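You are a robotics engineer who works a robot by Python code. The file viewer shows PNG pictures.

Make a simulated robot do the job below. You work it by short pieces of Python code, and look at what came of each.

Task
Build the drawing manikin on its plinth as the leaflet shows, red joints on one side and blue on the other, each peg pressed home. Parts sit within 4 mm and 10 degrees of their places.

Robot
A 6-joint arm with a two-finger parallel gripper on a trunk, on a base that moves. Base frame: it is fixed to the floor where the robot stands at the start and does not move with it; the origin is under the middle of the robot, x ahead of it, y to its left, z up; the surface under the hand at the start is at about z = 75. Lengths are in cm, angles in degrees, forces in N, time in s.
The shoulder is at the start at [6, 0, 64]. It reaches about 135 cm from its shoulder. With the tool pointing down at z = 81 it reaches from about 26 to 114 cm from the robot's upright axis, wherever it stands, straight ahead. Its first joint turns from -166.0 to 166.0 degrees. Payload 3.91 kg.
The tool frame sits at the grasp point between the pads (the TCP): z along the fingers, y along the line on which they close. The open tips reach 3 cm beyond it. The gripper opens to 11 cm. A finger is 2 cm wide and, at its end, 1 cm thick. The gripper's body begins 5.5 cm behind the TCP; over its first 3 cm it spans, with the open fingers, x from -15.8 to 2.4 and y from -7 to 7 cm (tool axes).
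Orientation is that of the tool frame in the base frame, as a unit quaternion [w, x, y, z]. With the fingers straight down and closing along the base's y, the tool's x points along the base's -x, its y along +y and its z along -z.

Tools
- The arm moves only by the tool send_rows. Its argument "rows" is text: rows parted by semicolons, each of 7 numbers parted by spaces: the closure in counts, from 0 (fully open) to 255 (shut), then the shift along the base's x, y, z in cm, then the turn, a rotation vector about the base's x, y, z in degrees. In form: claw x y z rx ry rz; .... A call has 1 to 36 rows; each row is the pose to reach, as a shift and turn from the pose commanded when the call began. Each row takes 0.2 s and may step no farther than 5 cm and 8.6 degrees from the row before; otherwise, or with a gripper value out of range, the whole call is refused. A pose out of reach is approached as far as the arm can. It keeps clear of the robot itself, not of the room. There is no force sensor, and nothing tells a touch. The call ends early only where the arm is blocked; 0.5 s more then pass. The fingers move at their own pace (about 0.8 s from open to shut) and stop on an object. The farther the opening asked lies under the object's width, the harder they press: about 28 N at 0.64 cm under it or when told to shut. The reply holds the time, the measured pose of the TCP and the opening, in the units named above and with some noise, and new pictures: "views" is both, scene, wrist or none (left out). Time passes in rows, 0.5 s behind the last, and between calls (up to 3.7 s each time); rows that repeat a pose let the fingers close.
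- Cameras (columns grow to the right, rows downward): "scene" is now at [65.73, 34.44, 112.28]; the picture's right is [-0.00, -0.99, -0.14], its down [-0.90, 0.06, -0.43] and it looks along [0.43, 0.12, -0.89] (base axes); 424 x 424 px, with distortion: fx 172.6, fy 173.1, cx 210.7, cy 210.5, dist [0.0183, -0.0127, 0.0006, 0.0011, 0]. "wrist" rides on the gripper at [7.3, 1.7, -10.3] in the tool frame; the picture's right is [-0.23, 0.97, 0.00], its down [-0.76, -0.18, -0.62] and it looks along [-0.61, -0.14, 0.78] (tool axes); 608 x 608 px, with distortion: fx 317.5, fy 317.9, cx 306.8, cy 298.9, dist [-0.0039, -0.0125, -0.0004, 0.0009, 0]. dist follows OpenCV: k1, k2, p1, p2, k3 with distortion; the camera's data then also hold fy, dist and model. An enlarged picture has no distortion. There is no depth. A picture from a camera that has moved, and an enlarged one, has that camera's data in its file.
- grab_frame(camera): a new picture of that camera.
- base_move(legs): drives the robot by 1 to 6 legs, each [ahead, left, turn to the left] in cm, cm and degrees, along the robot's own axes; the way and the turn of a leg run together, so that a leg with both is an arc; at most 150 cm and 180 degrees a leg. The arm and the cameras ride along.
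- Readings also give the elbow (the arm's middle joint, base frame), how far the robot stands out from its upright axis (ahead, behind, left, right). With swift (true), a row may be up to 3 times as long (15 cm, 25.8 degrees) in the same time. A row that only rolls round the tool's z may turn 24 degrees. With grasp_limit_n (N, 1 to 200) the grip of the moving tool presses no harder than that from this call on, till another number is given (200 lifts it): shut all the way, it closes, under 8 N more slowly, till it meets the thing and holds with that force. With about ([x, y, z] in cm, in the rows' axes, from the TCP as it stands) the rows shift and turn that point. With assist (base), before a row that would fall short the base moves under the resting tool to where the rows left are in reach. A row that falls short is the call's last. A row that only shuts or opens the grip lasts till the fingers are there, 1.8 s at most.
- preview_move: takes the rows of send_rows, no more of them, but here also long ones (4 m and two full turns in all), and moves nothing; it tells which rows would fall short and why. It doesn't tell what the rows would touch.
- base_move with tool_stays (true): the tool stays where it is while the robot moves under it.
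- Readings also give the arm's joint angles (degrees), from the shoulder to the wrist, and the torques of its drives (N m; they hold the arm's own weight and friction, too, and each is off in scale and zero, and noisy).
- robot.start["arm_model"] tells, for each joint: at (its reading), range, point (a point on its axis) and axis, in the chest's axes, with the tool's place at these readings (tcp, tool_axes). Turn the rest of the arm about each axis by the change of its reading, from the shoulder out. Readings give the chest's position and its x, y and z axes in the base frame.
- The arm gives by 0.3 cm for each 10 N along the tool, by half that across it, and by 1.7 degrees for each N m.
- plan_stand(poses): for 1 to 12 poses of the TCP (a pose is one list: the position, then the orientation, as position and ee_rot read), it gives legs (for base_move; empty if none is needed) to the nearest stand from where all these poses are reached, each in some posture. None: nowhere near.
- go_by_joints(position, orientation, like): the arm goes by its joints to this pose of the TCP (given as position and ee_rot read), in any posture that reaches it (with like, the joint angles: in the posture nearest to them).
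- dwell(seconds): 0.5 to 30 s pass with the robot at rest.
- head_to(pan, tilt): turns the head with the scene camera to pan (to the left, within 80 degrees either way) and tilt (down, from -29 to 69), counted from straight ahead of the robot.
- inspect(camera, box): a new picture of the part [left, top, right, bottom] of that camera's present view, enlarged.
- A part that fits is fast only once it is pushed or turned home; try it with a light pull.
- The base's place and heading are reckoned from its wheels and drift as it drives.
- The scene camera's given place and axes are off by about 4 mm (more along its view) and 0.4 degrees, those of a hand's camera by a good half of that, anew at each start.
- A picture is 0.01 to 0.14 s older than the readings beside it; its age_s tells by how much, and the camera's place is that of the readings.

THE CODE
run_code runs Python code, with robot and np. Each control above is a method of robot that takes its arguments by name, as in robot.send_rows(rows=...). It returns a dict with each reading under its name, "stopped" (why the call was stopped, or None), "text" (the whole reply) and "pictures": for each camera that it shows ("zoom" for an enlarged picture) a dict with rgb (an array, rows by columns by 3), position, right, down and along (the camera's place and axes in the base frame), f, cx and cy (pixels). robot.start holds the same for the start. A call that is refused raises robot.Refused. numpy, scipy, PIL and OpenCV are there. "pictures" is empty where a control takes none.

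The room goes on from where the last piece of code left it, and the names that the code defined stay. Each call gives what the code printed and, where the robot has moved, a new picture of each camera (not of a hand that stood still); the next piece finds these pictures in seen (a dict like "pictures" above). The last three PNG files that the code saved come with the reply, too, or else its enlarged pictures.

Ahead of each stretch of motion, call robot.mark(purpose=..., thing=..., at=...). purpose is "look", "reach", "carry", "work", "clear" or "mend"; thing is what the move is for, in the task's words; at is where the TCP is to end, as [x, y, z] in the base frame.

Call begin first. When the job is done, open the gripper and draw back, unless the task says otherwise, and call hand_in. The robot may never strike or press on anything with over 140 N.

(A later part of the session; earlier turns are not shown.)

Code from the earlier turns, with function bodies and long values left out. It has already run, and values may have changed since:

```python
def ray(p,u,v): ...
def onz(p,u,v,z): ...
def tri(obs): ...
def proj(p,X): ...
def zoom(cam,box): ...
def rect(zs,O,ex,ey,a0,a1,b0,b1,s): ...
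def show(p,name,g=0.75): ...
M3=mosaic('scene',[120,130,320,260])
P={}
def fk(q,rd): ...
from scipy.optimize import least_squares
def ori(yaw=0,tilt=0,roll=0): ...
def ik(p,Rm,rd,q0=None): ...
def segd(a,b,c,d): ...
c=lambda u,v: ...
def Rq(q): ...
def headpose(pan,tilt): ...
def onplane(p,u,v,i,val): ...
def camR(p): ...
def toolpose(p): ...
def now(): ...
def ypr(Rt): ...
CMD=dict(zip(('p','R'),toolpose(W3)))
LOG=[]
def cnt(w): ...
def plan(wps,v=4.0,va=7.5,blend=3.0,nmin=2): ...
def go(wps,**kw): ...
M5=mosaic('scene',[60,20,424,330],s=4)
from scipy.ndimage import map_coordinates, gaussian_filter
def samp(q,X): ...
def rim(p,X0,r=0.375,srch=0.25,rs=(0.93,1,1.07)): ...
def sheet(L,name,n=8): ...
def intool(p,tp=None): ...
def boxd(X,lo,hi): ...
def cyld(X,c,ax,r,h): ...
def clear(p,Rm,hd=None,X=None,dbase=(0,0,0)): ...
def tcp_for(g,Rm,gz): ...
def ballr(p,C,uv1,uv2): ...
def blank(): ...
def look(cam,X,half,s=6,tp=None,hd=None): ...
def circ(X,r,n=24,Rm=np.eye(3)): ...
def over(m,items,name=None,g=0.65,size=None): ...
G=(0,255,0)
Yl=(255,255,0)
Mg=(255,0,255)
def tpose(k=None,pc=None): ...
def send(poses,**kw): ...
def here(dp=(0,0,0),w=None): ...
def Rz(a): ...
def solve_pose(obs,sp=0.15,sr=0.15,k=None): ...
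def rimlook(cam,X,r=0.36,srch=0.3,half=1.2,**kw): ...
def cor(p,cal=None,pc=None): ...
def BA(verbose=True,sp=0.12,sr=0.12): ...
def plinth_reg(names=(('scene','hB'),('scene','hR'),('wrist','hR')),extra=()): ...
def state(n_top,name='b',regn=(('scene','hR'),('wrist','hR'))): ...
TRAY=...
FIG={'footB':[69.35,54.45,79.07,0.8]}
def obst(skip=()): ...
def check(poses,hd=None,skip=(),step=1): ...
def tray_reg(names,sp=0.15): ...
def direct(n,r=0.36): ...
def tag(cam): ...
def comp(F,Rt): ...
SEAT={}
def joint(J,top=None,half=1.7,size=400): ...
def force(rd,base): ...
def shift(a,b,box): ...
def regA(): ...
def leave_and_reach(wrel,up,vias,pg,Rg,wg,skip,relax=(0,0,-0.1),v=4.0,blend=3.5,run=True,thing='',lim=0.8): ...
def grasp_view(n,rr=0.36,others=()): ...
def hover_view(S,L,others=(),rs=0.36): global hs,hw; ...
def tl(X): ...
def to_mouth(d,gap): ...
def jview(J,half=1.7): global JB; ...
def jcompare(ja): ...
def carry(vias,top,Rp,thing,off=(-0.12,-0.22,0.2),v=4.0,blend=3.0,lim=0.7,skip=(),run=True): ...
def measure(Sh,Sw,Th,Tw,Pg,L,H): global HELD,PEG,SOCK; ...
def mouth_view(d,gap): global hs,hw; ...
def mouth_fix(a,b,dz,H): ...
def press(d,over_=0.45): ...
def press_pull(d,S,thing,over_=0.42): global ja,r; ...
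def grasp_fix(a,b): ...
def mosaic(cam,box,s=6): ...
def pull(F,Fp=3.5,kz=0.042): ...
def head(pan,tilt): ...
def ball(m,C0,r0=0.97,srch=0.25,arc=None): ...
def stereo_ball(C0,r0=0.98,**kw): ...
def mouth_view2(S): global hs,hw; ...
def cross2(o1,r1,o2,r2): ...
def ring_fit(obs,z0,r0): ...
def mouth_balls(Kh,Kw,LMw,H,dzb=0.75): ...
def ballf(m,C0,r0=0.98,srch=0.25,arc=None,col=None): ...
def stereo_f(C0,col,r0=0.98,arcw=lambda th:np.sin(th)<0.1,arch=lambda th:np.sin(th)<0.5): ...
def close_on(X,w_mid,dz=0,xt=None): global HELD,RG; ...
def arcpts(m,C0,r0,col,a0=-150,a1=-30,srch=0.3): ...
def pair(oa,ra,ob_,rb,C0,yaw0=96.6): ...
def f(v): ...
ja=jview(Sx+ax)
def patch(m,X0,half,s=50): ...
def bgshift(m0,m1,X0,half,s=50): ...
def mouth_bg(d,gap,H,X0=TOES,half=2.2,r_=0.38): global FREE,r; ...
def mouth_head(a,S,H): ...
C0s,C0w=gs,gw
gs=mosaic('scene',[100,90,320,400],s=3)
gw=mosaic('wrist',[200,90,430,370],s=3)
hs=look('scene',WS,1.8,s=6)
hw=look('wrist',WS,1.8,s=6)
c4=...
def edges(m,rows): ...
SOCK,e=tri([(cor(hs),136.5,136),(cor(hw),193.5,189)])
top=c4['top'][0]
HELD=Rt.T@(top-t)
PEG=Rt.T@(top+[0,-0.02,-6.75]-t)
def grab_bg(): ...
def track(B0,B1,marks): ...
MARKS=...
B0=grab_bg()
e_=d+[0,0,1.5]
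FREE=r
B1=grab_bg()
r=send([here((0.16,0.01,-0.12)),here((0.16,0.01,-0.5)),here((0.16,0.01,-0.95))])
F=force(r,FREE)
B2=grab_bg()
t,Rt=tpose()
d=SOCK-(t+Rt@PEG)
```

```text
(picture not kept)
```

```python
z0=r['p'][2];r=press([-0.01,-0.02,-0.48],0.5);print('went',z0-r['p'][2])
if 8<r['F'][2]<22:
    B2=grab_bg();track(B0,B2,MARKS[:6]);t,Rt=tpose();print('top',t+Rt@HELD)
    r=pull(r['F']);B2=grab_bg();track(B0,B2,MARKS[:6]);t,Rt=tpose();print('top',t+Rt@HELD)
blank()
```

```text
t 163.0 rows 4 p [ 69.72  52.48 106.06] ypr [96.49 -0.21 -0.04] err [ 0.04 -0.14  0.56] read-cam [-0.03  0.03  0.  ] open 3.59 tq -9.55 -14.38 -0.13
press force [-0.1  0.4 13.7]
went 0.5973364477715251
10 [('w', [83.0, 50.0, 76.0], [0.1, 0.03]), ('s', [83.0, 50.0, 76.0], [0.09, 0.09]), ('w', [83.0, 56.0, 76.0], [0.09, 0.01]), ('s', [83.0, 56.0, 76.0], [0.08, 0.07]), ('w', [89.0, 50.0, 76.0], [0.07, 0.04]), ('s', [89.0, 50.0, 76.0], [0.06, 0.11]), ('w', [97.0, 50.0, 76.0], [0.05, 0.05]), ('s', [97.0, 50.0, 76.0], [0.04, 0.11]), ('w', [97.0, 56.0, 76.0], [0.05, 0.03]), ('s', [97.0, 56.0, 76.0], [0.03, 0.08])]
pose corr [-0.13 -0.04  0.13 -0.02  0.02 -0.05] res [0.02 0.01 0.01 0.01 0.01 0.01 0.   0.01 0.01 0.01]
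top [ 69.58  52.54 106.06]
t 163.7 rows 2 p [ 69.7   52.44 106.09] ypr [96.49 -0.16  0.09] err [ 0.03 -0.19 -0.13] read-cam [-0.02  0.04  0.  ] open 3.59 tq -19.23 -24.93 -0.09
pull force [ 0.2  0.  -5.6]
10 [('w', [83.0, 50.0, 76.0], [0.11, 0.05]), ('s', [83.0, 50.0, 76.0], [0.1, 0.1]), ('w', [83.0, 56.0, 76.0], [0.11, 0.04]), ('s', [83.0, 56.0, 76.0], [0.08, 0.07]), ('w', [89.0, 50.0, 76.0], [0.09, 0.06]), ('s', [89.0, 50.0, 76.0], [0.08, 0.1]), ('w', [97.0, 50.0, 76.0], [0.08, 0.07]), ('s', [97.0, 50.0, 76.0], [0.05, 0.11]), ('w', [97.0, 56.0, 76.0], [0.08, 0.06]), ('s', [97.0, 56.0, 76.0], [0.05, 0.09])]
pose corr [-0.12 -0.04  0.1  -0.02  0.02 -0.05] res [0.01 0.01 0.01 0.01 0.   0.01 0.01 0.01 0.02 0.01]
top [ 69.57  52.5  106.06]
at 164 s; pictures: scene, wrist, x.png
```

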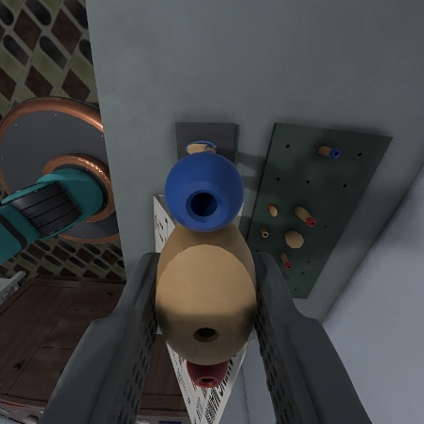

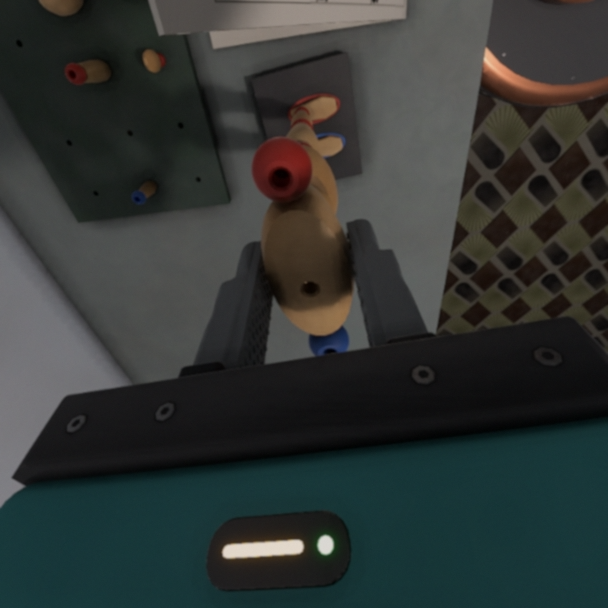

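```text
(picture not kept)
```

```python
NS=np.array([69.58,52.52,106.06]);lat=Rz(96.5)@[1,0,0]
SHB=NS+4.32*lat-[0,0,0.3];SHR=NS-4.32*lat-[0,0,0.3]
FIG.update(chest=[*NS,1.9],chestB=[*(NS+1.7*lat),1.6],chestR=[*(NS-1.7*lat),1.6],shB=[*SHB,1.0],shR=[*SHR,1.0])
def figpts():
    X=[]
    for n,(x,y,z,rr) in FIG.items():
        for zz in np.arange(z,z-(2 if n in('shB','shR') else 6.5),-0.8): X+=list(circ([x,y,zz],rr,10))
    return np.array(X)
_check=check
def check(poses,hd=None,skip=(),step=1):
    a=_check(poses,hd,skip,step);Fp=figpts();out={}
    for i,(p,Rm,w) in enumerate(poses):
        c_,q=clear(p,Rm,hd,X=Fp)
        for k in ('fore','wrist','hand','cam'):
            if k not in out or c_[k]<out[k][0]: out[k]=(c_[k],i)
    print(' arm/figure',out);return min(a,min(v[0] for v in out.values()))
head(80,28)
Rg=ori(3,18);pg=tcp_for(P['neck']-[0,0,0.6],Rg,2.5);OFF=np.array([-0.12,-0.2,0.22])
r=leave_and_reach(5.0,(0.2,0.0,5.5),[([83,51,109.5],ori(60,7),4.0),([pg[0]+1.5,pg[1],90],Rg,3.0)],pg-OFF,Rg,3.0,('chest','chestB','chestR','waist','neck'),thing='neck',blend=5,lim=0.7)
t,Rt=tpose();X=direct('neck',0.38);print('top in tool',Rt.T@(X-t))
gw=look('wrist',P['neck']-[0,0,1],3.0,s=4);over(gw,[(circ(X,0.38),G),(circ(X,0.65),G)],'a')
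```

```text
head [79.9, 28.0]
min clear (value,row): {'fore': (1.4, 18), 'wrist': (10.6, 18), 'hand': (8.5, 18), 'cam': (3.5, 15), 'head': (14.2, 12), 'head/parts': (3.9, 18), 'finger/parts': (1.9, 18), 'j5 room': (17, 7), 'j6 room': (101, 0)}
 arm/figure {'fore': (7.0, 18), 'wrist': (14.1, 18), 'hand': (7.4, 0), 'cam': (7.6, 11)}
t 170.9 rows 21 p [84.3  38.36 79.74] ypr [ 3.06 18.13  0.04] err [-0.1  -0.17  0.3 ] read-cam [ 0.03 -0.08 -0.04] open 3.03 tq -36.02 -19.42 0.14
top in tool [0.17 0.08 2.01]
at 171 s; pictures: scene, wrist, a.png
```

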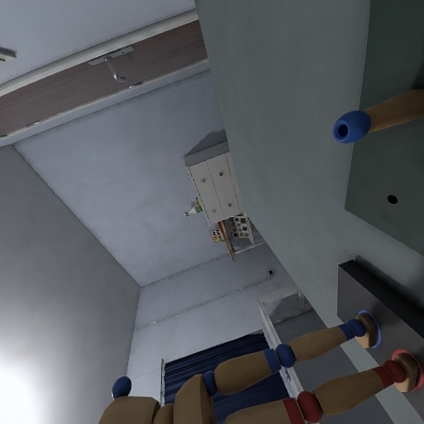

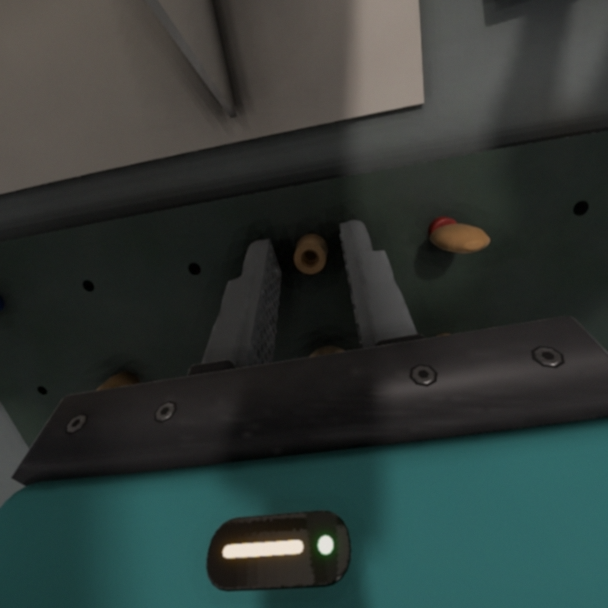

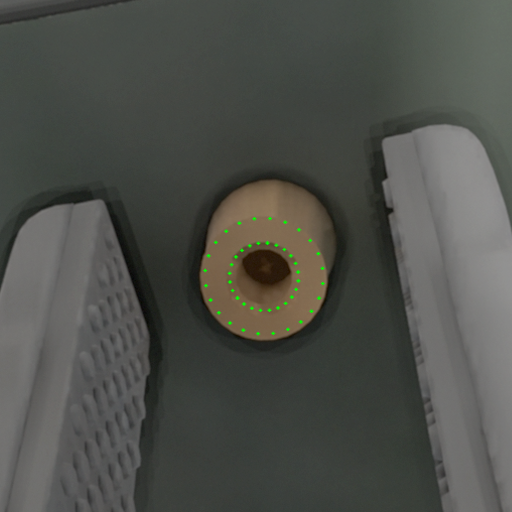

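```python
r=close_on(X,2.2,-0.1);TRAY.pop('neck')
Rp=ori(15,18)
r=carry([(CMD['p']+[1.5,0,14],None),(np.array([83,47,112.]),Rp),(('rel',[3.5,0.0,1.6]),Rp)],NS+[0,0,1.6+1.9],Rp,'neck',off=(-0.05,-0.25,0.18),blend=6)
FREE=r;head(0,27)
t,Rt=tpose();top=t+Rt@HELD
it=[(circ(NS,0.38),Yl),(circ(SHB,0.38),Yl),(circ(SHR,0.38),Yl),(circ(top,0.38),G),(circ(top-[0,0,2.35],0.27),Mg)]
hs=look('scene',NS+[0,0,1.7],2.3,s=6);hw=look('wrist',NS+[0,0,1],5.6,s=4);ht=hs
over(hs,it,'a',g=.55);over(hw,it,'b')
```

```text
t 171.6 rows 2 p [84.41 38.46 79.42] ypr [ 3.04 17.93  0.12] err [ 0.01 -0.14  0.08] read-cam [-0.09 -0.11  0.11] open 1.35 tq -35.51 -17.93 0.34
min clear (value,row): {'fore': (2.6, 0), 'wrist': (10.6, 0), 'hand': (9.0, 0), 'cam': (3.4, 2), 'head': (15.8, 4), 'head/parts': (5.7, 0), 'finger/parts': (2.1, 14), 'j5 room': (2, 12), 'j6 room': (162, 14)}
 arm/figure {'fore': (7.4, 0), 'wrist': (14.4, 0), 'hand': (10.2, 14), 'cam': (9.0, 4)}
t 175.0 rows 15 p [ 70.41  52.8  111.08] ypr [14.99 18.15 -0.02] err [ 0.03 -0.17 -0.06] read-cam [ 0.01 -0.1  -0.08] open 1.35 tq -22.79 -21.37 0.3
head [0.0, 26.9]
at 177 s; pictures: scene, wrist, a.png, b.png
```

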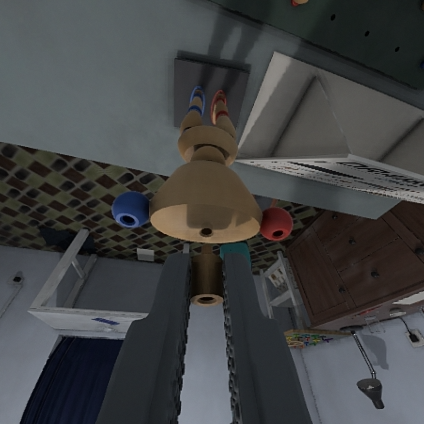

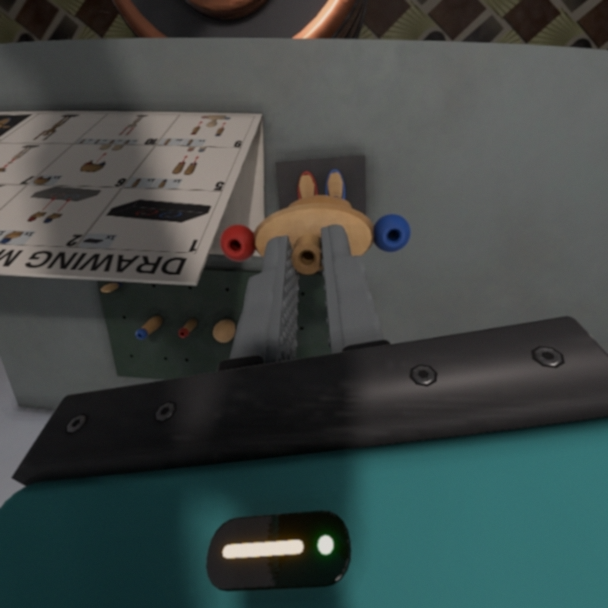

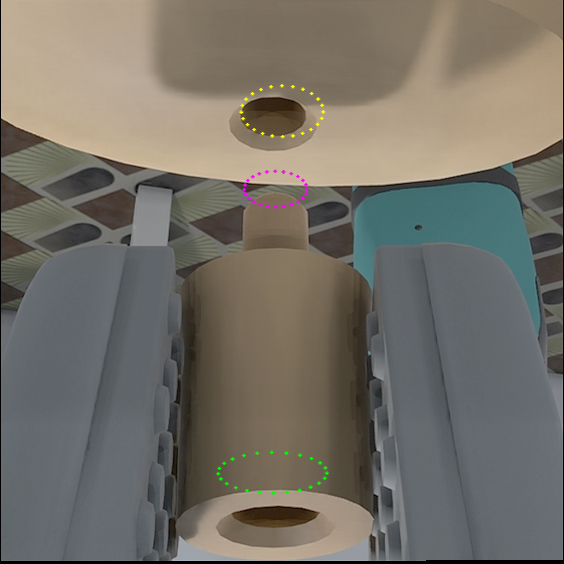

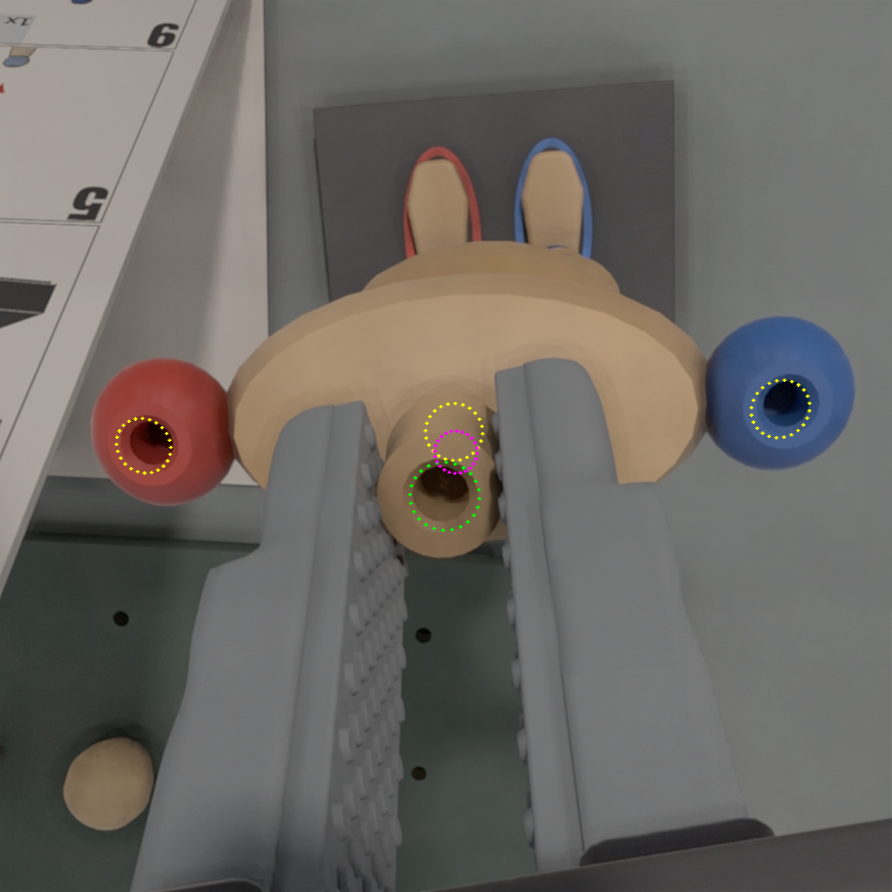

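```python
def sock_from_shoulders(Sh,Rw,Bw,dz):
    o1,r1=ray(cor(hs),*Sh)
    def f(v):
        a=onz(cor(hw),*Rw,v[2]-dz);b=onz(cor(hw),*Bw,v[2]-dz);return np.r_[(a+b)[:2]/2-v[:2],np.cross(v-o1,r1)]
    s=least_squares(f,tpose()[0]-[0,0,5]);a=onz(cor(hw),*Rw,s.x[2]-dz);b=onz(cor(hw),*Bw,s.x[2]-dz)
    print('shoulders',a,b,np.linalg.norm(a-b).round(2),'yaw',np.degrees(np.arctan2((b-a)[1],(b-a)[0])).round(1),s.fun.round(2));return s.x
S=sock_from_shoulders((273,124),(149,442),(787,401),0.3)
d=measure((273,124),proj(cor(hw),S)[0],(275,526),(440.5,495.5),(275.5,226),2.35,1.6)
assert np.hypot(d[0],d[1])<0.4
def press(d,over_=0.45):
    d=np.array(d,float);SEAT['c']=CMD['p']+d;h=-d[2];rows=[]
    zs=[z for z in (1.25,0.8,0.4) if z<h-0.15]+[0]
    if np.hypot(d[0],d[1])>0.07: zs=[h-max(0.12,(h-1.25)/2)]+zs
    for z in zs: rows.append((SEAT['c']+[0,0,z],CMD['R'],0))
    k=comp([0,0,1],CMD['R']);k=k/k[2]
    for s in (0.55,1): rows.append((SEAT['c']-k*s*over_,CMD['R'],0))
    r=send(rows);r['F']=force(r,FREE);print('press force',r['F']);return r
def pull(F,Fp=3.3,kz=0.041):
    k=comp([0,0,1],CMD['R']);k=k/k[2];d=k*(F[2]+Fp)*kz
    r=send([here(d*0.6),here(d)] if d[2]>0.3 else [here(d)]);r['F']=force(r,FREE);print('pull force',r['F']);return r
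press_pull(d,SOCK,'neck',0.45)
```

```text
shoulders [ 70.    48.34 105.85] [ 68.97  56.87 105.85] 8.6 yaw 96.9 [-0.    0.01 -0.01 -0.    0.01]
socket [ 69.49  52.59 106.15] [0.01, 0.01] top [ 69.58  52.56 109.64] [0.01, 0.01] held [ 0.38 -0.01  1.64] lean [ 0.01  0.01 -2.35] d [-0.09  0.02 -1.89]
t 178.6 rows 7 p [ 70.22  52.89 109.24] ypr [14.94 17.89  0.01] err [-0.   -0.08  0.44] read-cam [-0.02 -0.1   0.01] open 1.34 tq -17.56 -16.53 -0.37
press force [ 0.2 -0.1 10.2]
went down 1.84 of 1.89
t 179.4 rows 2 p [ 70.26  52.87 109.26] ypr [14.91 17.81 -0.01] err [-0.04 -0.12 -0.09] read-cam [-0.02 -0.1   0.01] open 1.35 tq -26.8 -24.4 0.75
pull force [ 0.3 -0.4 -6.7]
at 179 s; pictures: scene, wrist, a.png
```

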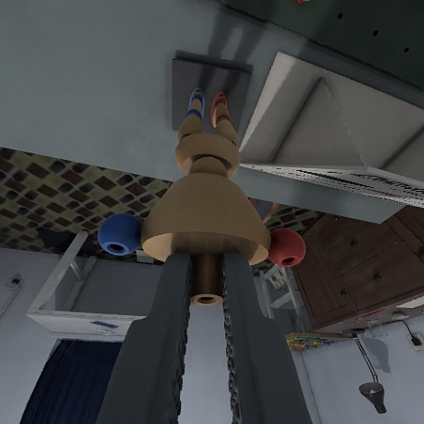

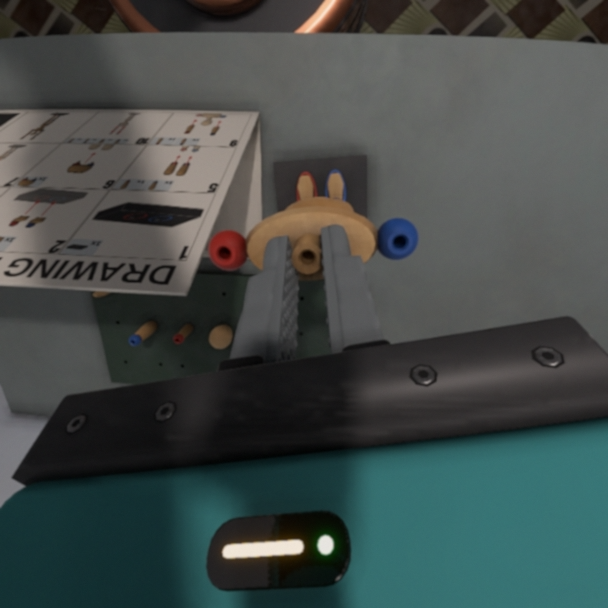

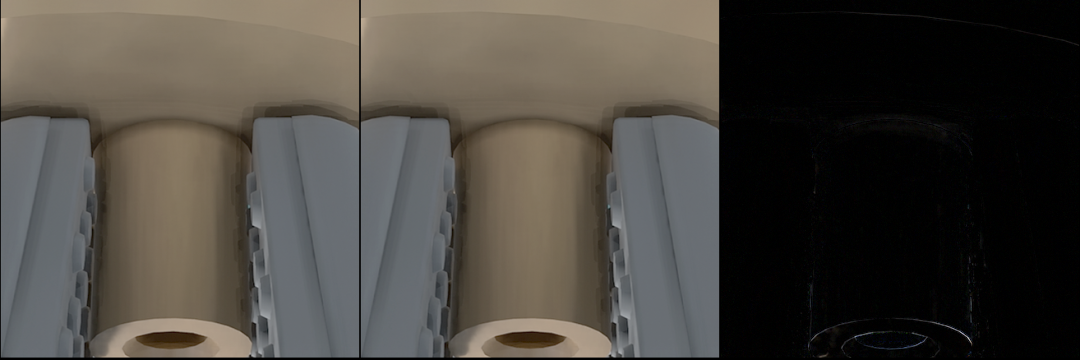

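```python
print(tri([(cor(M3),689,445),(cor(M5),1281,656)]))
FIG['neck']=[69.55,52.55,107.72,0.75]
def pull(F,Fp=3.5,kz=0.035):
    k=comp([0,0,1],CMD['R']);k=k/k[2];d=k*(F[2]+Fp)*kz
    r=send([here(d*0.6),here(d)] if d[2]>0.3 else [here(d)]);r['F']=force(r,FREE);print('pull force',r['F']);return r
P['head']=np.array([89.53,38.33,80.7])
Rg=ori(15,10);pg=tcp_for([89.53,38.33,79.0],Rg,1.9);OFF=np.array([-0.1,-0.17,0.22])
r=leave_and_reach(2.8,(0.8,0.2,3.2),[([82,49,111],ori(15,12),4.5),([pg[0],pg[1],91],Rg,5.2)],pg-OFF,Rg,5.2,('chest','chestB','chestR','neck','head','shB','shR'),relax=(-0.02,0,-0.15),thing='head',blend=5,lim=0.5)
t,Rt=tpose();C=np.array([89.53,38.33,79.0]);it=[(circ(C,1.72,36),G),(circ([89.53,38.33,76.28],0.5),Yl)]
gs=look('scene',C-[0,0,0.3],3.2,s=4);gw=look('wrist',C,3.0,s=4);over(gs,it,'a',g=.55);over(gw,it,'b')
```

```text
(array([89.55, 38.44, 79.06]), [0.08, 0.08])
min clear (value,row): {'fore': (3.6, 14), 'wrist': (13.0, 14), 'hand': (11.0, 8), 'cam': (5.9, 11), 'head': (13.9, 0), 'head/parts': (4.7, 14), 'finger/parts': (0.5, 14), 'j5 room': (4, 1), 'j6 room': (162, 0)}
 arm/figure {'fore': (7.4, 14), 'wrist': (16.3, 11), 'hand': (8.7, 0), 'cam': (8.9, 8)}
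NOT RUN 17
Traceback (most recent call last):
  File "code99", line 11, in <module>
    gs=look('scene',C-[0,0,0.3],3.2,s=4);gw=look('wrist',C,3.0,s=4);over(gs,it,'a',g=.55);over(gw,it,'b')
  File "code27", line 9, in look
    return mosaic(cam,[int(x) for x in b],s)
  File "code63", line 3, in mosaic
    m=_mos(cam,box,s);m['cam']=cam;m['pid']=PID[0]
  File "code11", line 23, in mosaic
    out+=cv2.remap(z['rgb'],u,v,cv2.INTER_CUBIC)*m[...,None];w+=m
         ~~~~~~~~~^^^^^^^^^^^^^^^^^^^^^^^^^^^^^^
cv2.error: OpenCV(4.12.0) /io/opencv/modules/imgproc/src/imgwarp.cpp:1703: error: (-215:Assertion failed) !_map1.empty() in function 'remap'
at 179 s; pictures: 888_zoom.png, 889_zoom.png
```

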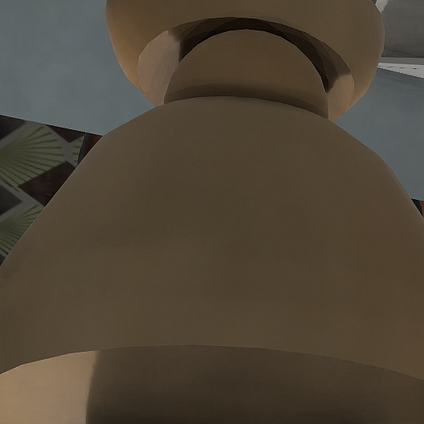

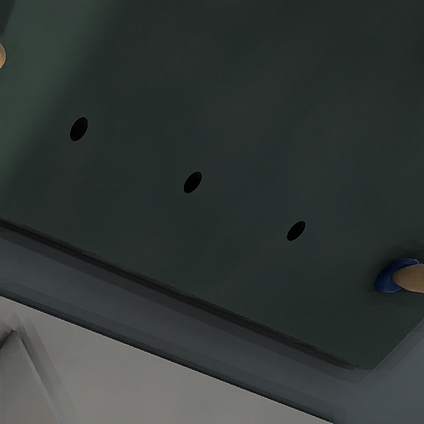

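```python
r=LOG[-1]
def leave_and_reach(wrel,up,vias,pg,Rg,wg,skip,relax=(0,0,-0.1),v=4.0,blend=3.5,run=True,thing='',lim=0.8):
    rows=[here(relax,(wrel+LOG[-1]['opening'])/2),here(relax,wrel)]
    sv=dict(CMD);CMD.update(p=rows[-1][0],w=wrel);c0=CMD['p'].copy()
    rows+=plan([(c0+np.array(up,float),None,None)]+vias+[(pg,Rg,wg)],v=v,blend=blend);CMD.update(sv)
    ok=check(rows[2:],skip=skip)>lim
    if not run: return LOG[-1]
    if not ok: blank();raise RuntimeError('not run')
    robot.mark(purpose='reach',thing=thing,at=[float(x) for x in pg]);return send(rows)
Rg=ori(45,10);pg=tcp_for([89.53,38.35,79.0],Rg,1.9);OFF=np.array([-0.1,-0.15,0.22])
r=leave_and_reach(2.8,(0.8,0.2,3.2),[([82,49,111],ori(28,12),4.5),([pg[0],pg[1],91],Rg,5.0)],pg-OFF,Rg,5.0,('chest','chestB','chestR','neck','head','shB','shR'),relax=(-0.02,0,-0.15),thing='head',blend=5,lim=0.7)
t,Rt=tpose();C=np.array([89.53,38.33,79.0]);it=[(circ(C,1.72,36),G),(circ([89.53,38.33,76.28],0.5),Yl)]
gs=look('scene',C-[0,0,0.3],3.2,s=4);gw=look('wrist',C,3.0,s=4);over(gs,it,'a',g=.55);over(gw,it,'b')
```

```text
min clear (value,row): {'fore': (3.2, 14), 'wrist': (11.8, 13), 'hand': (8.3, 8), 'cam': (6.4, 10), 'head': (13.9, 0), 'head/parts': (2.7, 14), 'finger/parts': (1.4, 14), 'j5 room': (4, 1), 'j6 room': (137, 11)}
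 arm/figure {'fore': (6.1, 14), 'wrist': (14.7, 14), 'hand': (8.7, 0), 'cam': (10.0, 7)}
t 183.5 rows 17 p [89.74 38.65 80.72] ypr [45.03 10.13 -0.12] err [-0.13 -0.09  0.07] read-cam [-0.09  0.01  0.01] open 5.04 tq -37.5 -20.13 -0.02
at 184 s; pictures: scene, wrist, a.png, b.png
```

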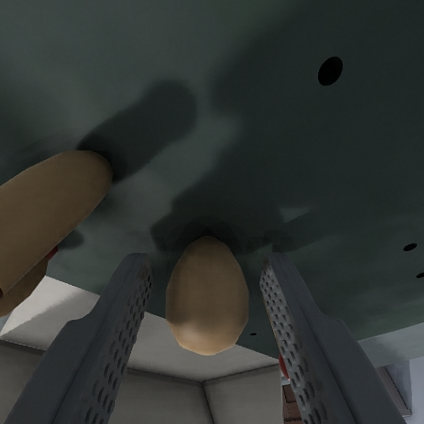

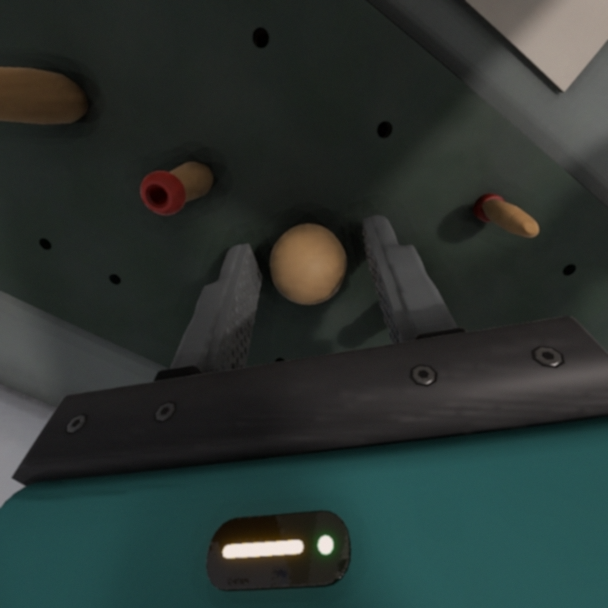

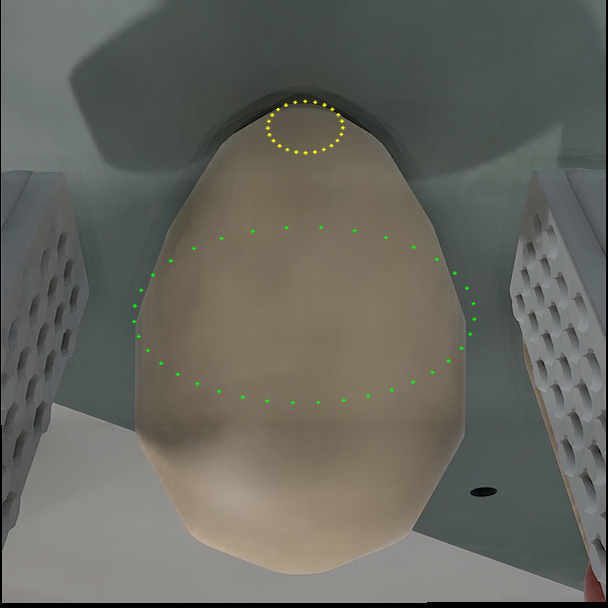

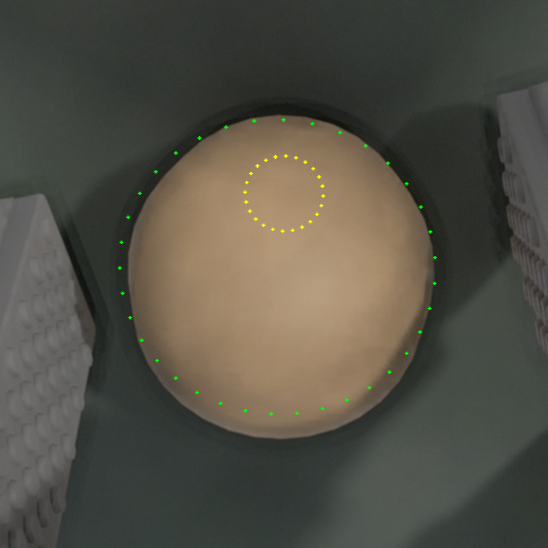

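```python
TZ=76.28
HOLES={k:np.array([*P[k][:2],TZ]) for k in ('neck','footR','footB','kneeB','kneeR','waist','shinR','shinB','thighB','thighR')}
def hole_reg(hs_,tops=()):
    ob=[];L=[]
    for cam,k in hs_:
        m,uv,rr,vis=rimlook(cam,HOLES[k],r=0.33,srch=0.3);ob.append((HOLES[k],m,uv));L.append(vis)
    for cam,k in tops:
        m,uv,rr,vis=rimlook(cam,P[k],r=0.37,srch=0.3);ob.append((P[k],m,uv));L.append(vis)
    solve_pose(ob);return L
L=hole_reg([('wrist','neck'),('wrist','footR'),('wrist','footB'),('wrist','shinR')],[('wrist','foreR')])
t,Rt=tpose();B_=np.array([89.535,38.335,TZ]);print('seat in tool',Rt.T@(B_-t),'belly',Rt.T@(B_+[0,0,2.8]-t))
print('outline mid, head cam',Rt.T@(onplane(cor(gs),300.5,330,2,79.1)-t))
X=B_+[0,0,2.8]
r=close_on(X,4.1,0);TRAY.pop('head')
NT=np.array([69.52,52.57,107.74]);Rp=ori(40,10)
r=carry([(CMD['p']+[0,0,14],None),(np.array([84,48,114.]),Rp),(('rel',[3.5,0.0,1.4]),Rp)],NT+[0,0,2.8+1.9],Rp,'head',off=(0.0,-0.2,0.05),blend=6)
FREE=r
t,Rt=tpose();top=t+Rt@HELD
it=[(circ(NT,0.38),Yl),(circ(SHB,0.38),Yl),(circ(SHR,0.38),Yl),(circ(top,1.65,36),G),(circ(top-[0,0,3.55],0.27),Mg)]
hs=look('scene',NT+[0,0,2.2],3.0,s=5);hw=look('wrist',NT+[0,0,0],5.6,s=4)
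over(hs,it,'a',g=.55);over(hw,it,'b')
```

```text
Traceback (most recent call last):
  File "code31", line 13, in rimlook
    m=look(cam,X,half);uv,rr,vis,Xf=rim(m,X,r,srch,**kw);return m,uv,rr,vis
  File "code27", line 9, in look
    return mosaic(cam,[int(x) for x in b],s)
  File "code63", line 3, in mosaic
    m=_mos(cam,box,s);m['cam']=cam;m['pid']=PID[0]
  File "code11", line 23, in mosaic
    out+=cv2.remap(z['rgb'],u,v,cv2.INTER_CUBIC)*m[...,None];w+=m
         ~~~~~~~~~^^^^^^^^^^^^^^^^^^^^^^^^^^^^^^
cv2.error: OpenCV(4.12.0) /io/opencv/modules/imgproc/src/imgwarp.cpp:1703: error: (-215:Assertion failed) !_map1.empty() in function 'remap'
at 184 s; pictures: 904_zoom.png, 905_zoom.png, 906_zoom.png
```

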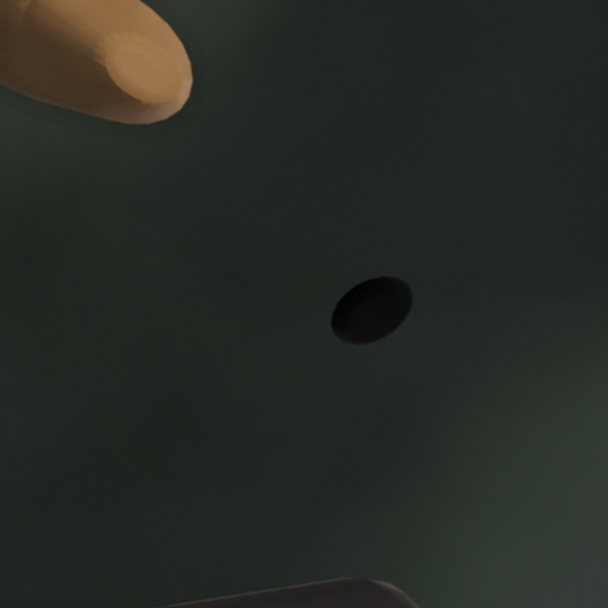

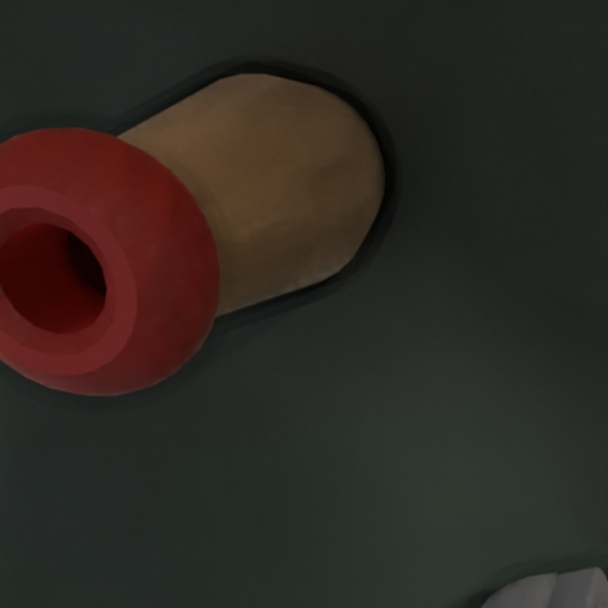

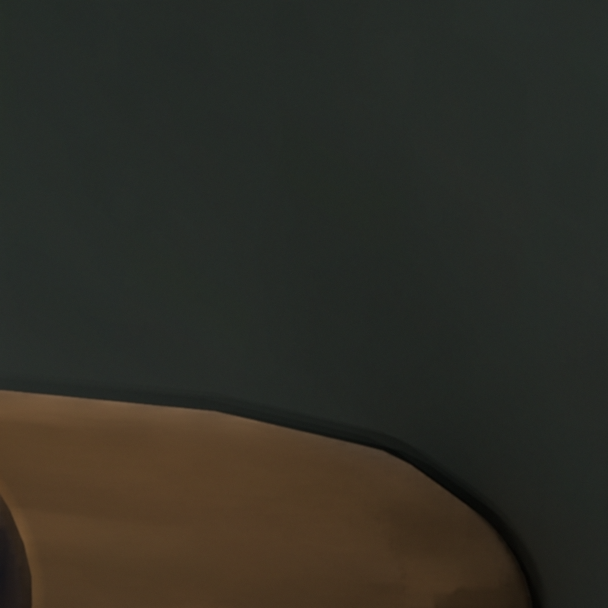

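```python
blank()
L=hole_reg([('wrist','neck'),('wrist','footR'),('wrist','footB')],[('wrist','foreR')])
t,Rt=tpose();B_=np.array([89.535,38.335,TZ]);print('seat in tool',Rt.T@(B_-t),'belly',Rt.T@(B_+[0,0,2.8]-t))
print('outline mid, head cam',Rt.T@(onplane(cor(gs),300.5,330,2,79.1)-t))
X=B_+[0,0,2.8];assert abs((Rt.T@(X-t))[1])<0.3
r=close_on(X,4.1,0);TRAY.pop('head')
NT=np.array([69.52,52.57,107.74]);Rp=ori(40,10)
r=carry([(CMD['p']+[0,0,14],None),(np.array([84,48,114.]),Rp),(('rel',[3.5,0.0,1.4]),Rp)],NT+[0,0,2.8+1.9],Rp,'head',off=(0.0,-0.2,0.05),blend=6)
FREE=r
t,Rt=tpose();top=t+Rt@HELD
it=[(circ(NT,0.38),Yl),(circ(SHB,0.38),Yl),(circ(SHR,0.38),Yl),(circ(top,1.65,36),G),(circ(top-[0,0,3.55],0.27),Mg)]
hs=look('scene',NT+[0,0,2.2],3.0,s=5);hw=look('wrist',NT+[0,0,0],5.6,s=4)
over(hs,it,'a',g=.55);over(hw,it,'b')
```

```text
pose corr [ 0.03 -0.01 -0.18  0.17  0.01  0.01] res [0.02 0.02 0.03 0.03]
seat in tool [-0.37 -0.05  4.26] belly [ 0.12 -0.05  1.51]
outline mid, head cam [-0.37 -0.04  1.4 ]
t 184.5 rows 2 p [89.68 38.59 80.69] ypr [45.05 10.15 -0.12] err [-0.21 -0.11  0.04] read-cam [ 0.11 -0.04  0.15] open 3.11 tq -36.57 -20.37 0.02
min clear (value,row): {'fore': (4.4, 0), 'wrist': (11.9, 0), 'hand': (9.1, 4), 'cam': (6.8, 2), 'head': (15.0, 5), 'head/parts': (4.2, 0), 'finger/parts': (2.1, 0), 'j5 room': (7, 12), 'j6 room': (137, 3)}
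 arm/figure {'fore': (6.8, 0), 'wrist': (14.9, 0), 'hand': (11.0, 6), 'cam': (12.9, 5)}
t 188.2 rows 15 p [ 69.66  52.93 114.05] ypr [40.26  9.97  0.06] err [-0.15 -0.09  0.2 ] read-cam [-0.08 -0.1  -0.17] open 3.11 tq -20.77 -21.07 0.06
at 188 s; pictures: scene, wrist, x.png, a.png, b.png
```

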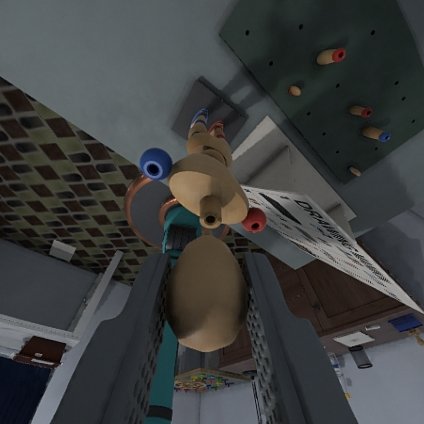

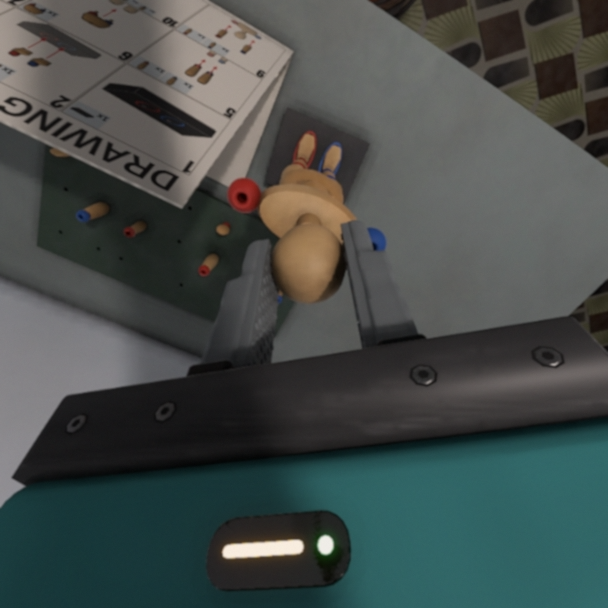

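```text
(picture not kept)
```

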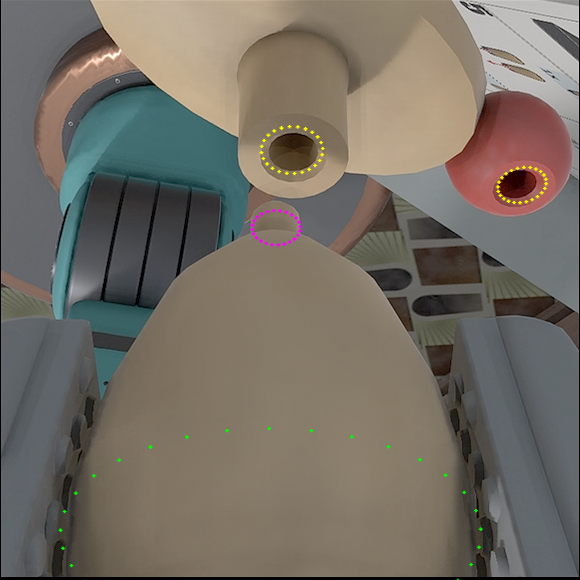

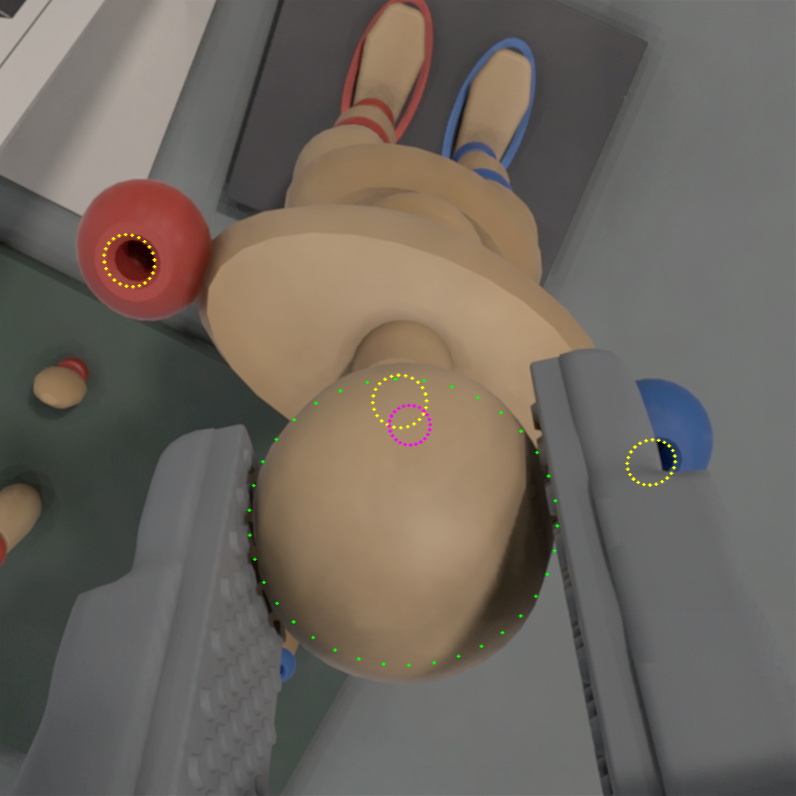

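```python
Rs,e=tri([(cor(hs),521,188.5),(cor(hw),135,263)]);S0_=Rs+4.3*(Rz(96.8)@[1,0,0])+[0,0,1.9]
o1,r1=ray(cor(hs),293,155);S1_=o1+r1*((S0_-o1)@r1);print(Rs,e,S0_,S1_)
SOCK=(S0_+2*S1_)/3;LM=SOCK-Rs
pg_=top-[0,0,3.55];o1,r1=ray(cor(hs),276,226);pg2=o1+r1*((pg_-o1)@r1);print(pg2-pg_);PEG=Rt.T@(pg2-t)
d=SOCK-pg2;d[2]=SOCK[2]+2.8-top[2];print(d)
r=to_mouth(d,1.25);FREE=r
a_,u1,_,v1=rimlook('scene',Rs,0.38);b_,u2,_,v2=rimlook('wrist',Rs,0.38);Rs2,e=tri([(cor(a_),*u1),(cor(b_),*u2)]);S=Rs2+LM;t,Rt=tpose()
d=S-(t+Rt@PEG);d[2]=S[2]+2.8-(t+Rt@HELD)[2];print(e,'d',d);mouth_view2(S);sheet([v1,v2],'b')
```

```text
[ 70.05  48.31 105.89] [0.03, 0.03] [ 69.54  52.58 107.79] [ 69.52  52.55 107.82]
[ 0.01  0.   -0.01]
[ 0.15 -0.13 -1.98]
t 189.0 rows 3 p [ 69.94  52.81 113.28] ypr [40.17  9.93  0.05] err [-0.02 -0.08  0.16] read-cam [ 0.01 -0.07  0.07] open 3.11 tq -20.83 -20.96 0.0
[0.01, 0.01] d [-0.14 -0.05 -1.47]
at 189 s; pictures: scene, wrist, a.png, b.png
```

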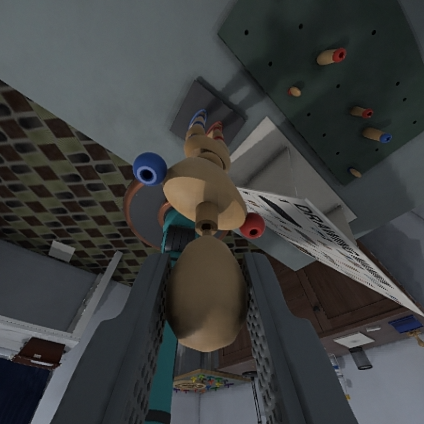

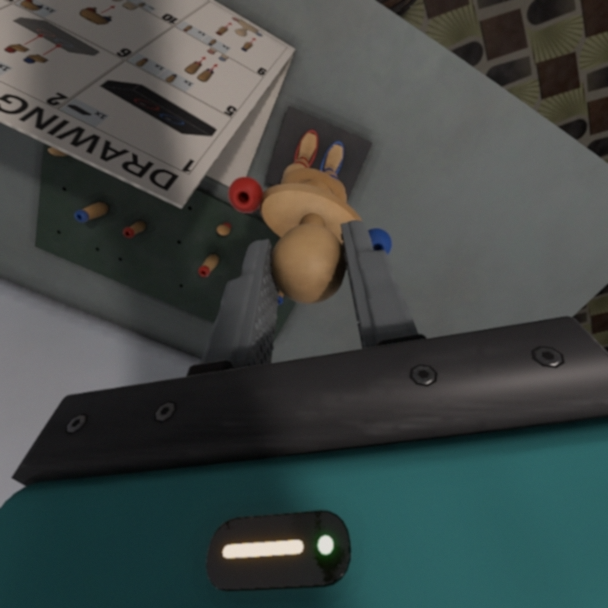

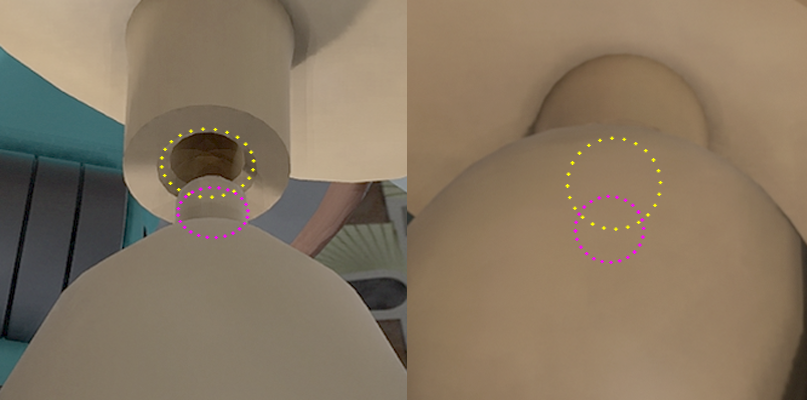

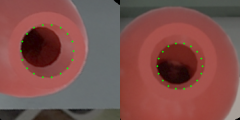

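```python
k1=hs['rgb'].shape[0]/400;k2=hw['rgb'].shape[0]/400;w1=int(round(hs['rgb'].shape[1]/k1))
o1,r1=ray(cor(hs),207*k1,166*k1);arc=[(622,54),(560,76),(538,112),(680,76),(704,118)]
def f(v): return np.r_[[np.linalg.norm(onz(cor(hw),(a-w1)*k2,b*k2,v[2]-1.6)[:2]-v[:2])-v[3] for a,b in arc],np.cross(v[:3]-o1,r1),(v[3]-0.75)*0.5]
s=least_squares(f,np.r_[S,0.75]);print(s.x,s.fun.round(2),s.x[:3]-S)
S=(S+s.x[:3])/2;d=S-(t+Rt@PEG);d[2]=S[2]+2.8-(t+Rt@HELD)[2];print(d)
assert np.linalg.norm(s.x[:2]-S[:2])<0.1
press_pull(d,S,'head',0.42)
```

```text
[ 69.57  52.58 107.66   0.76] [-0.01  0.   -0.01  0.01  0.   -0.01 -0.    0.01  0.01] [0.05 0.05 0.11]
[-0.12 -0.02 -1.42]
t 190.7 rows 7 p [ 69.64  52.68 112.09] ypr [40.09  9.74 -0.01] err [-0.18 -0.16  0.81] read-cam [ 0.05 -0.05  0.05] open 3.11 tq -10.44 -11.06 -0.67
press force [ 0.1  0.3 19.9]
went down 1.19 of 1.42
t 191.5 rows 2 p [ 69.76  52.81 112.08] ypr [40.18 10.04 -0.05] err [-0.11 -0.07 -0.03] read-cam [-0.08 -0.05  0.1 ] open 3.11 tq -21.41 -21.88 0.05
pull force [-0.1 -0.1 -1.6]
at 192 s; pictures: scene, wrist, a.png
```

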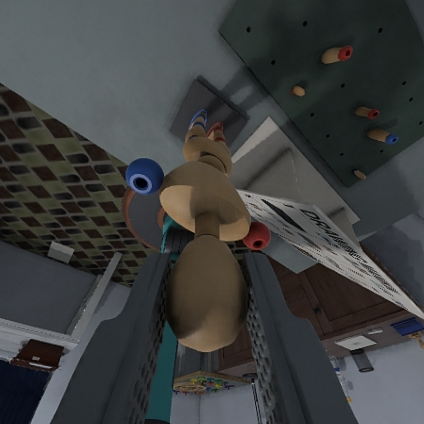

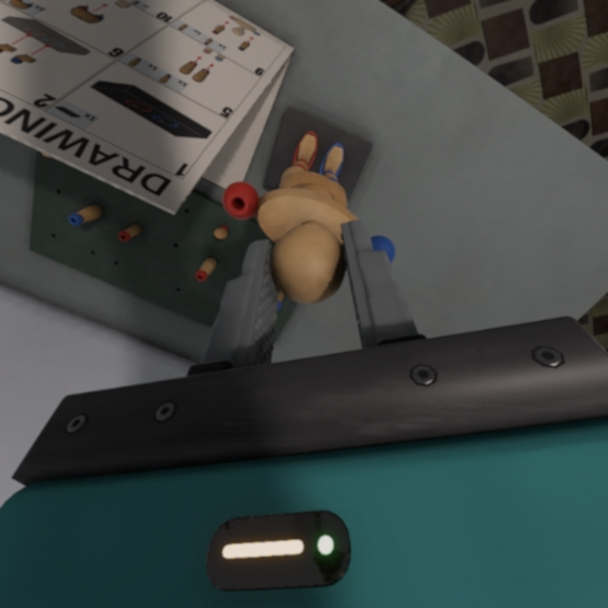

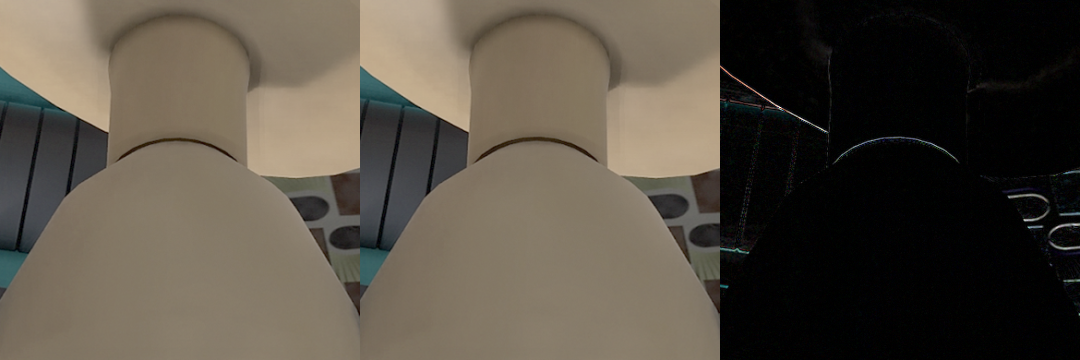

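```python
r=pull(r['F'],4.0,0.037);jcompare(ja)
```

```text
t 192.0 rows 1 p [ 69.81  52.79 112.09] ypr [40.17 10.06 -0.03] err [-0.07 -0.1  -0.1 ] read-cam [-0.08 -0.05  0.11] open 3.11 tq -22.29 -23.89 0.28
pull force [ 0.  -0.2 -5.1]
at 192 s; pictures: scene, wrist, a.png
```

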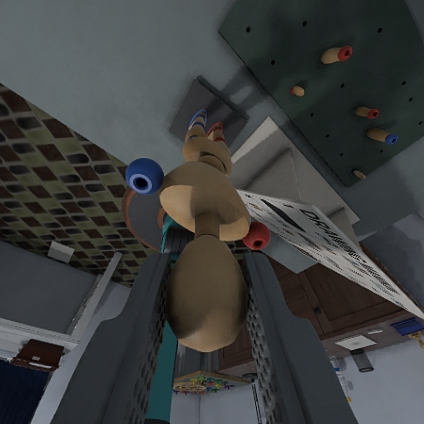

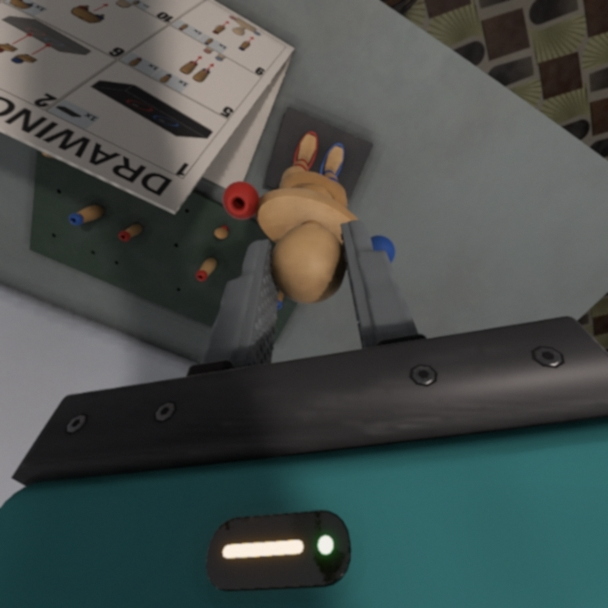

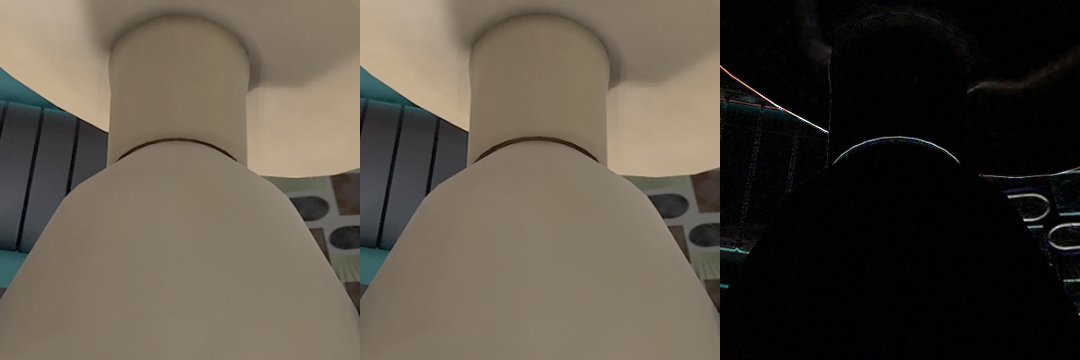

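```python
FIG['head']=[69.55,52.55,112.7,1.68]
def figpts():
    X=[]
    for n,(x,y,z,rr) in FIG.items():
        for zz in np.arange(z,z-{'shB':2,'shR':2,'head':4}.get(n,6.5),-0.8): X+=list(circ([x,y,zz],rr,10))
    return np.array(X)
Rg=ori(-38,10);pg=tcp_for(P['uarmR']-[0,0,2.0],Rg,2.0);OFF=np.array([-0.1,-0.17,0.15])
r=leave_and_reach(4.4,(0.6,0.4,5.0),[([82,49,115],ori(15,10),3.6),([pg[0],pg[1],92],Rg,3.2)],pg-OFF,Rg,3.2,('head','neck','uarmR'),relax=(0,0,-0.15),thing='red upper arm',blend=5,lim=0.7)
X,gs,gw,gm,guv=grasp_view('uarmR')
```

```text
min clear (value,row): {'fore': (4.1, 16), 'wrist': (12.8, 16), 'hand': (9.7, 11), 'cam': (9.6, 13), 'head': (15.5, 10), 'head/parts': (6.2, 16), 'finger/parts': (3.0, 16), 'j5 room': (6, 4), 'j6 room': (127, 16)}
 arm/figure {'fore': (6.0, 16), 'wrist': (14.4, 10), 'hand': (6.4, 0), 'cam': (6.7, 8)}
t 196.5 rows 19 p [89.85 44.26 82.24] ypr [-37.96  10.     0.23] err [-0.03 -0.06  0.33] read-cam [-0.03 -0.11 -0.02] open 3.24 tq -37.52 -20.71 -0.11
seen-expected [0.07 0.09 0.  ] top in tool [ 0.31 -0.02  0.21]
at 197 s; pictures: scene, wrist, a.png
```

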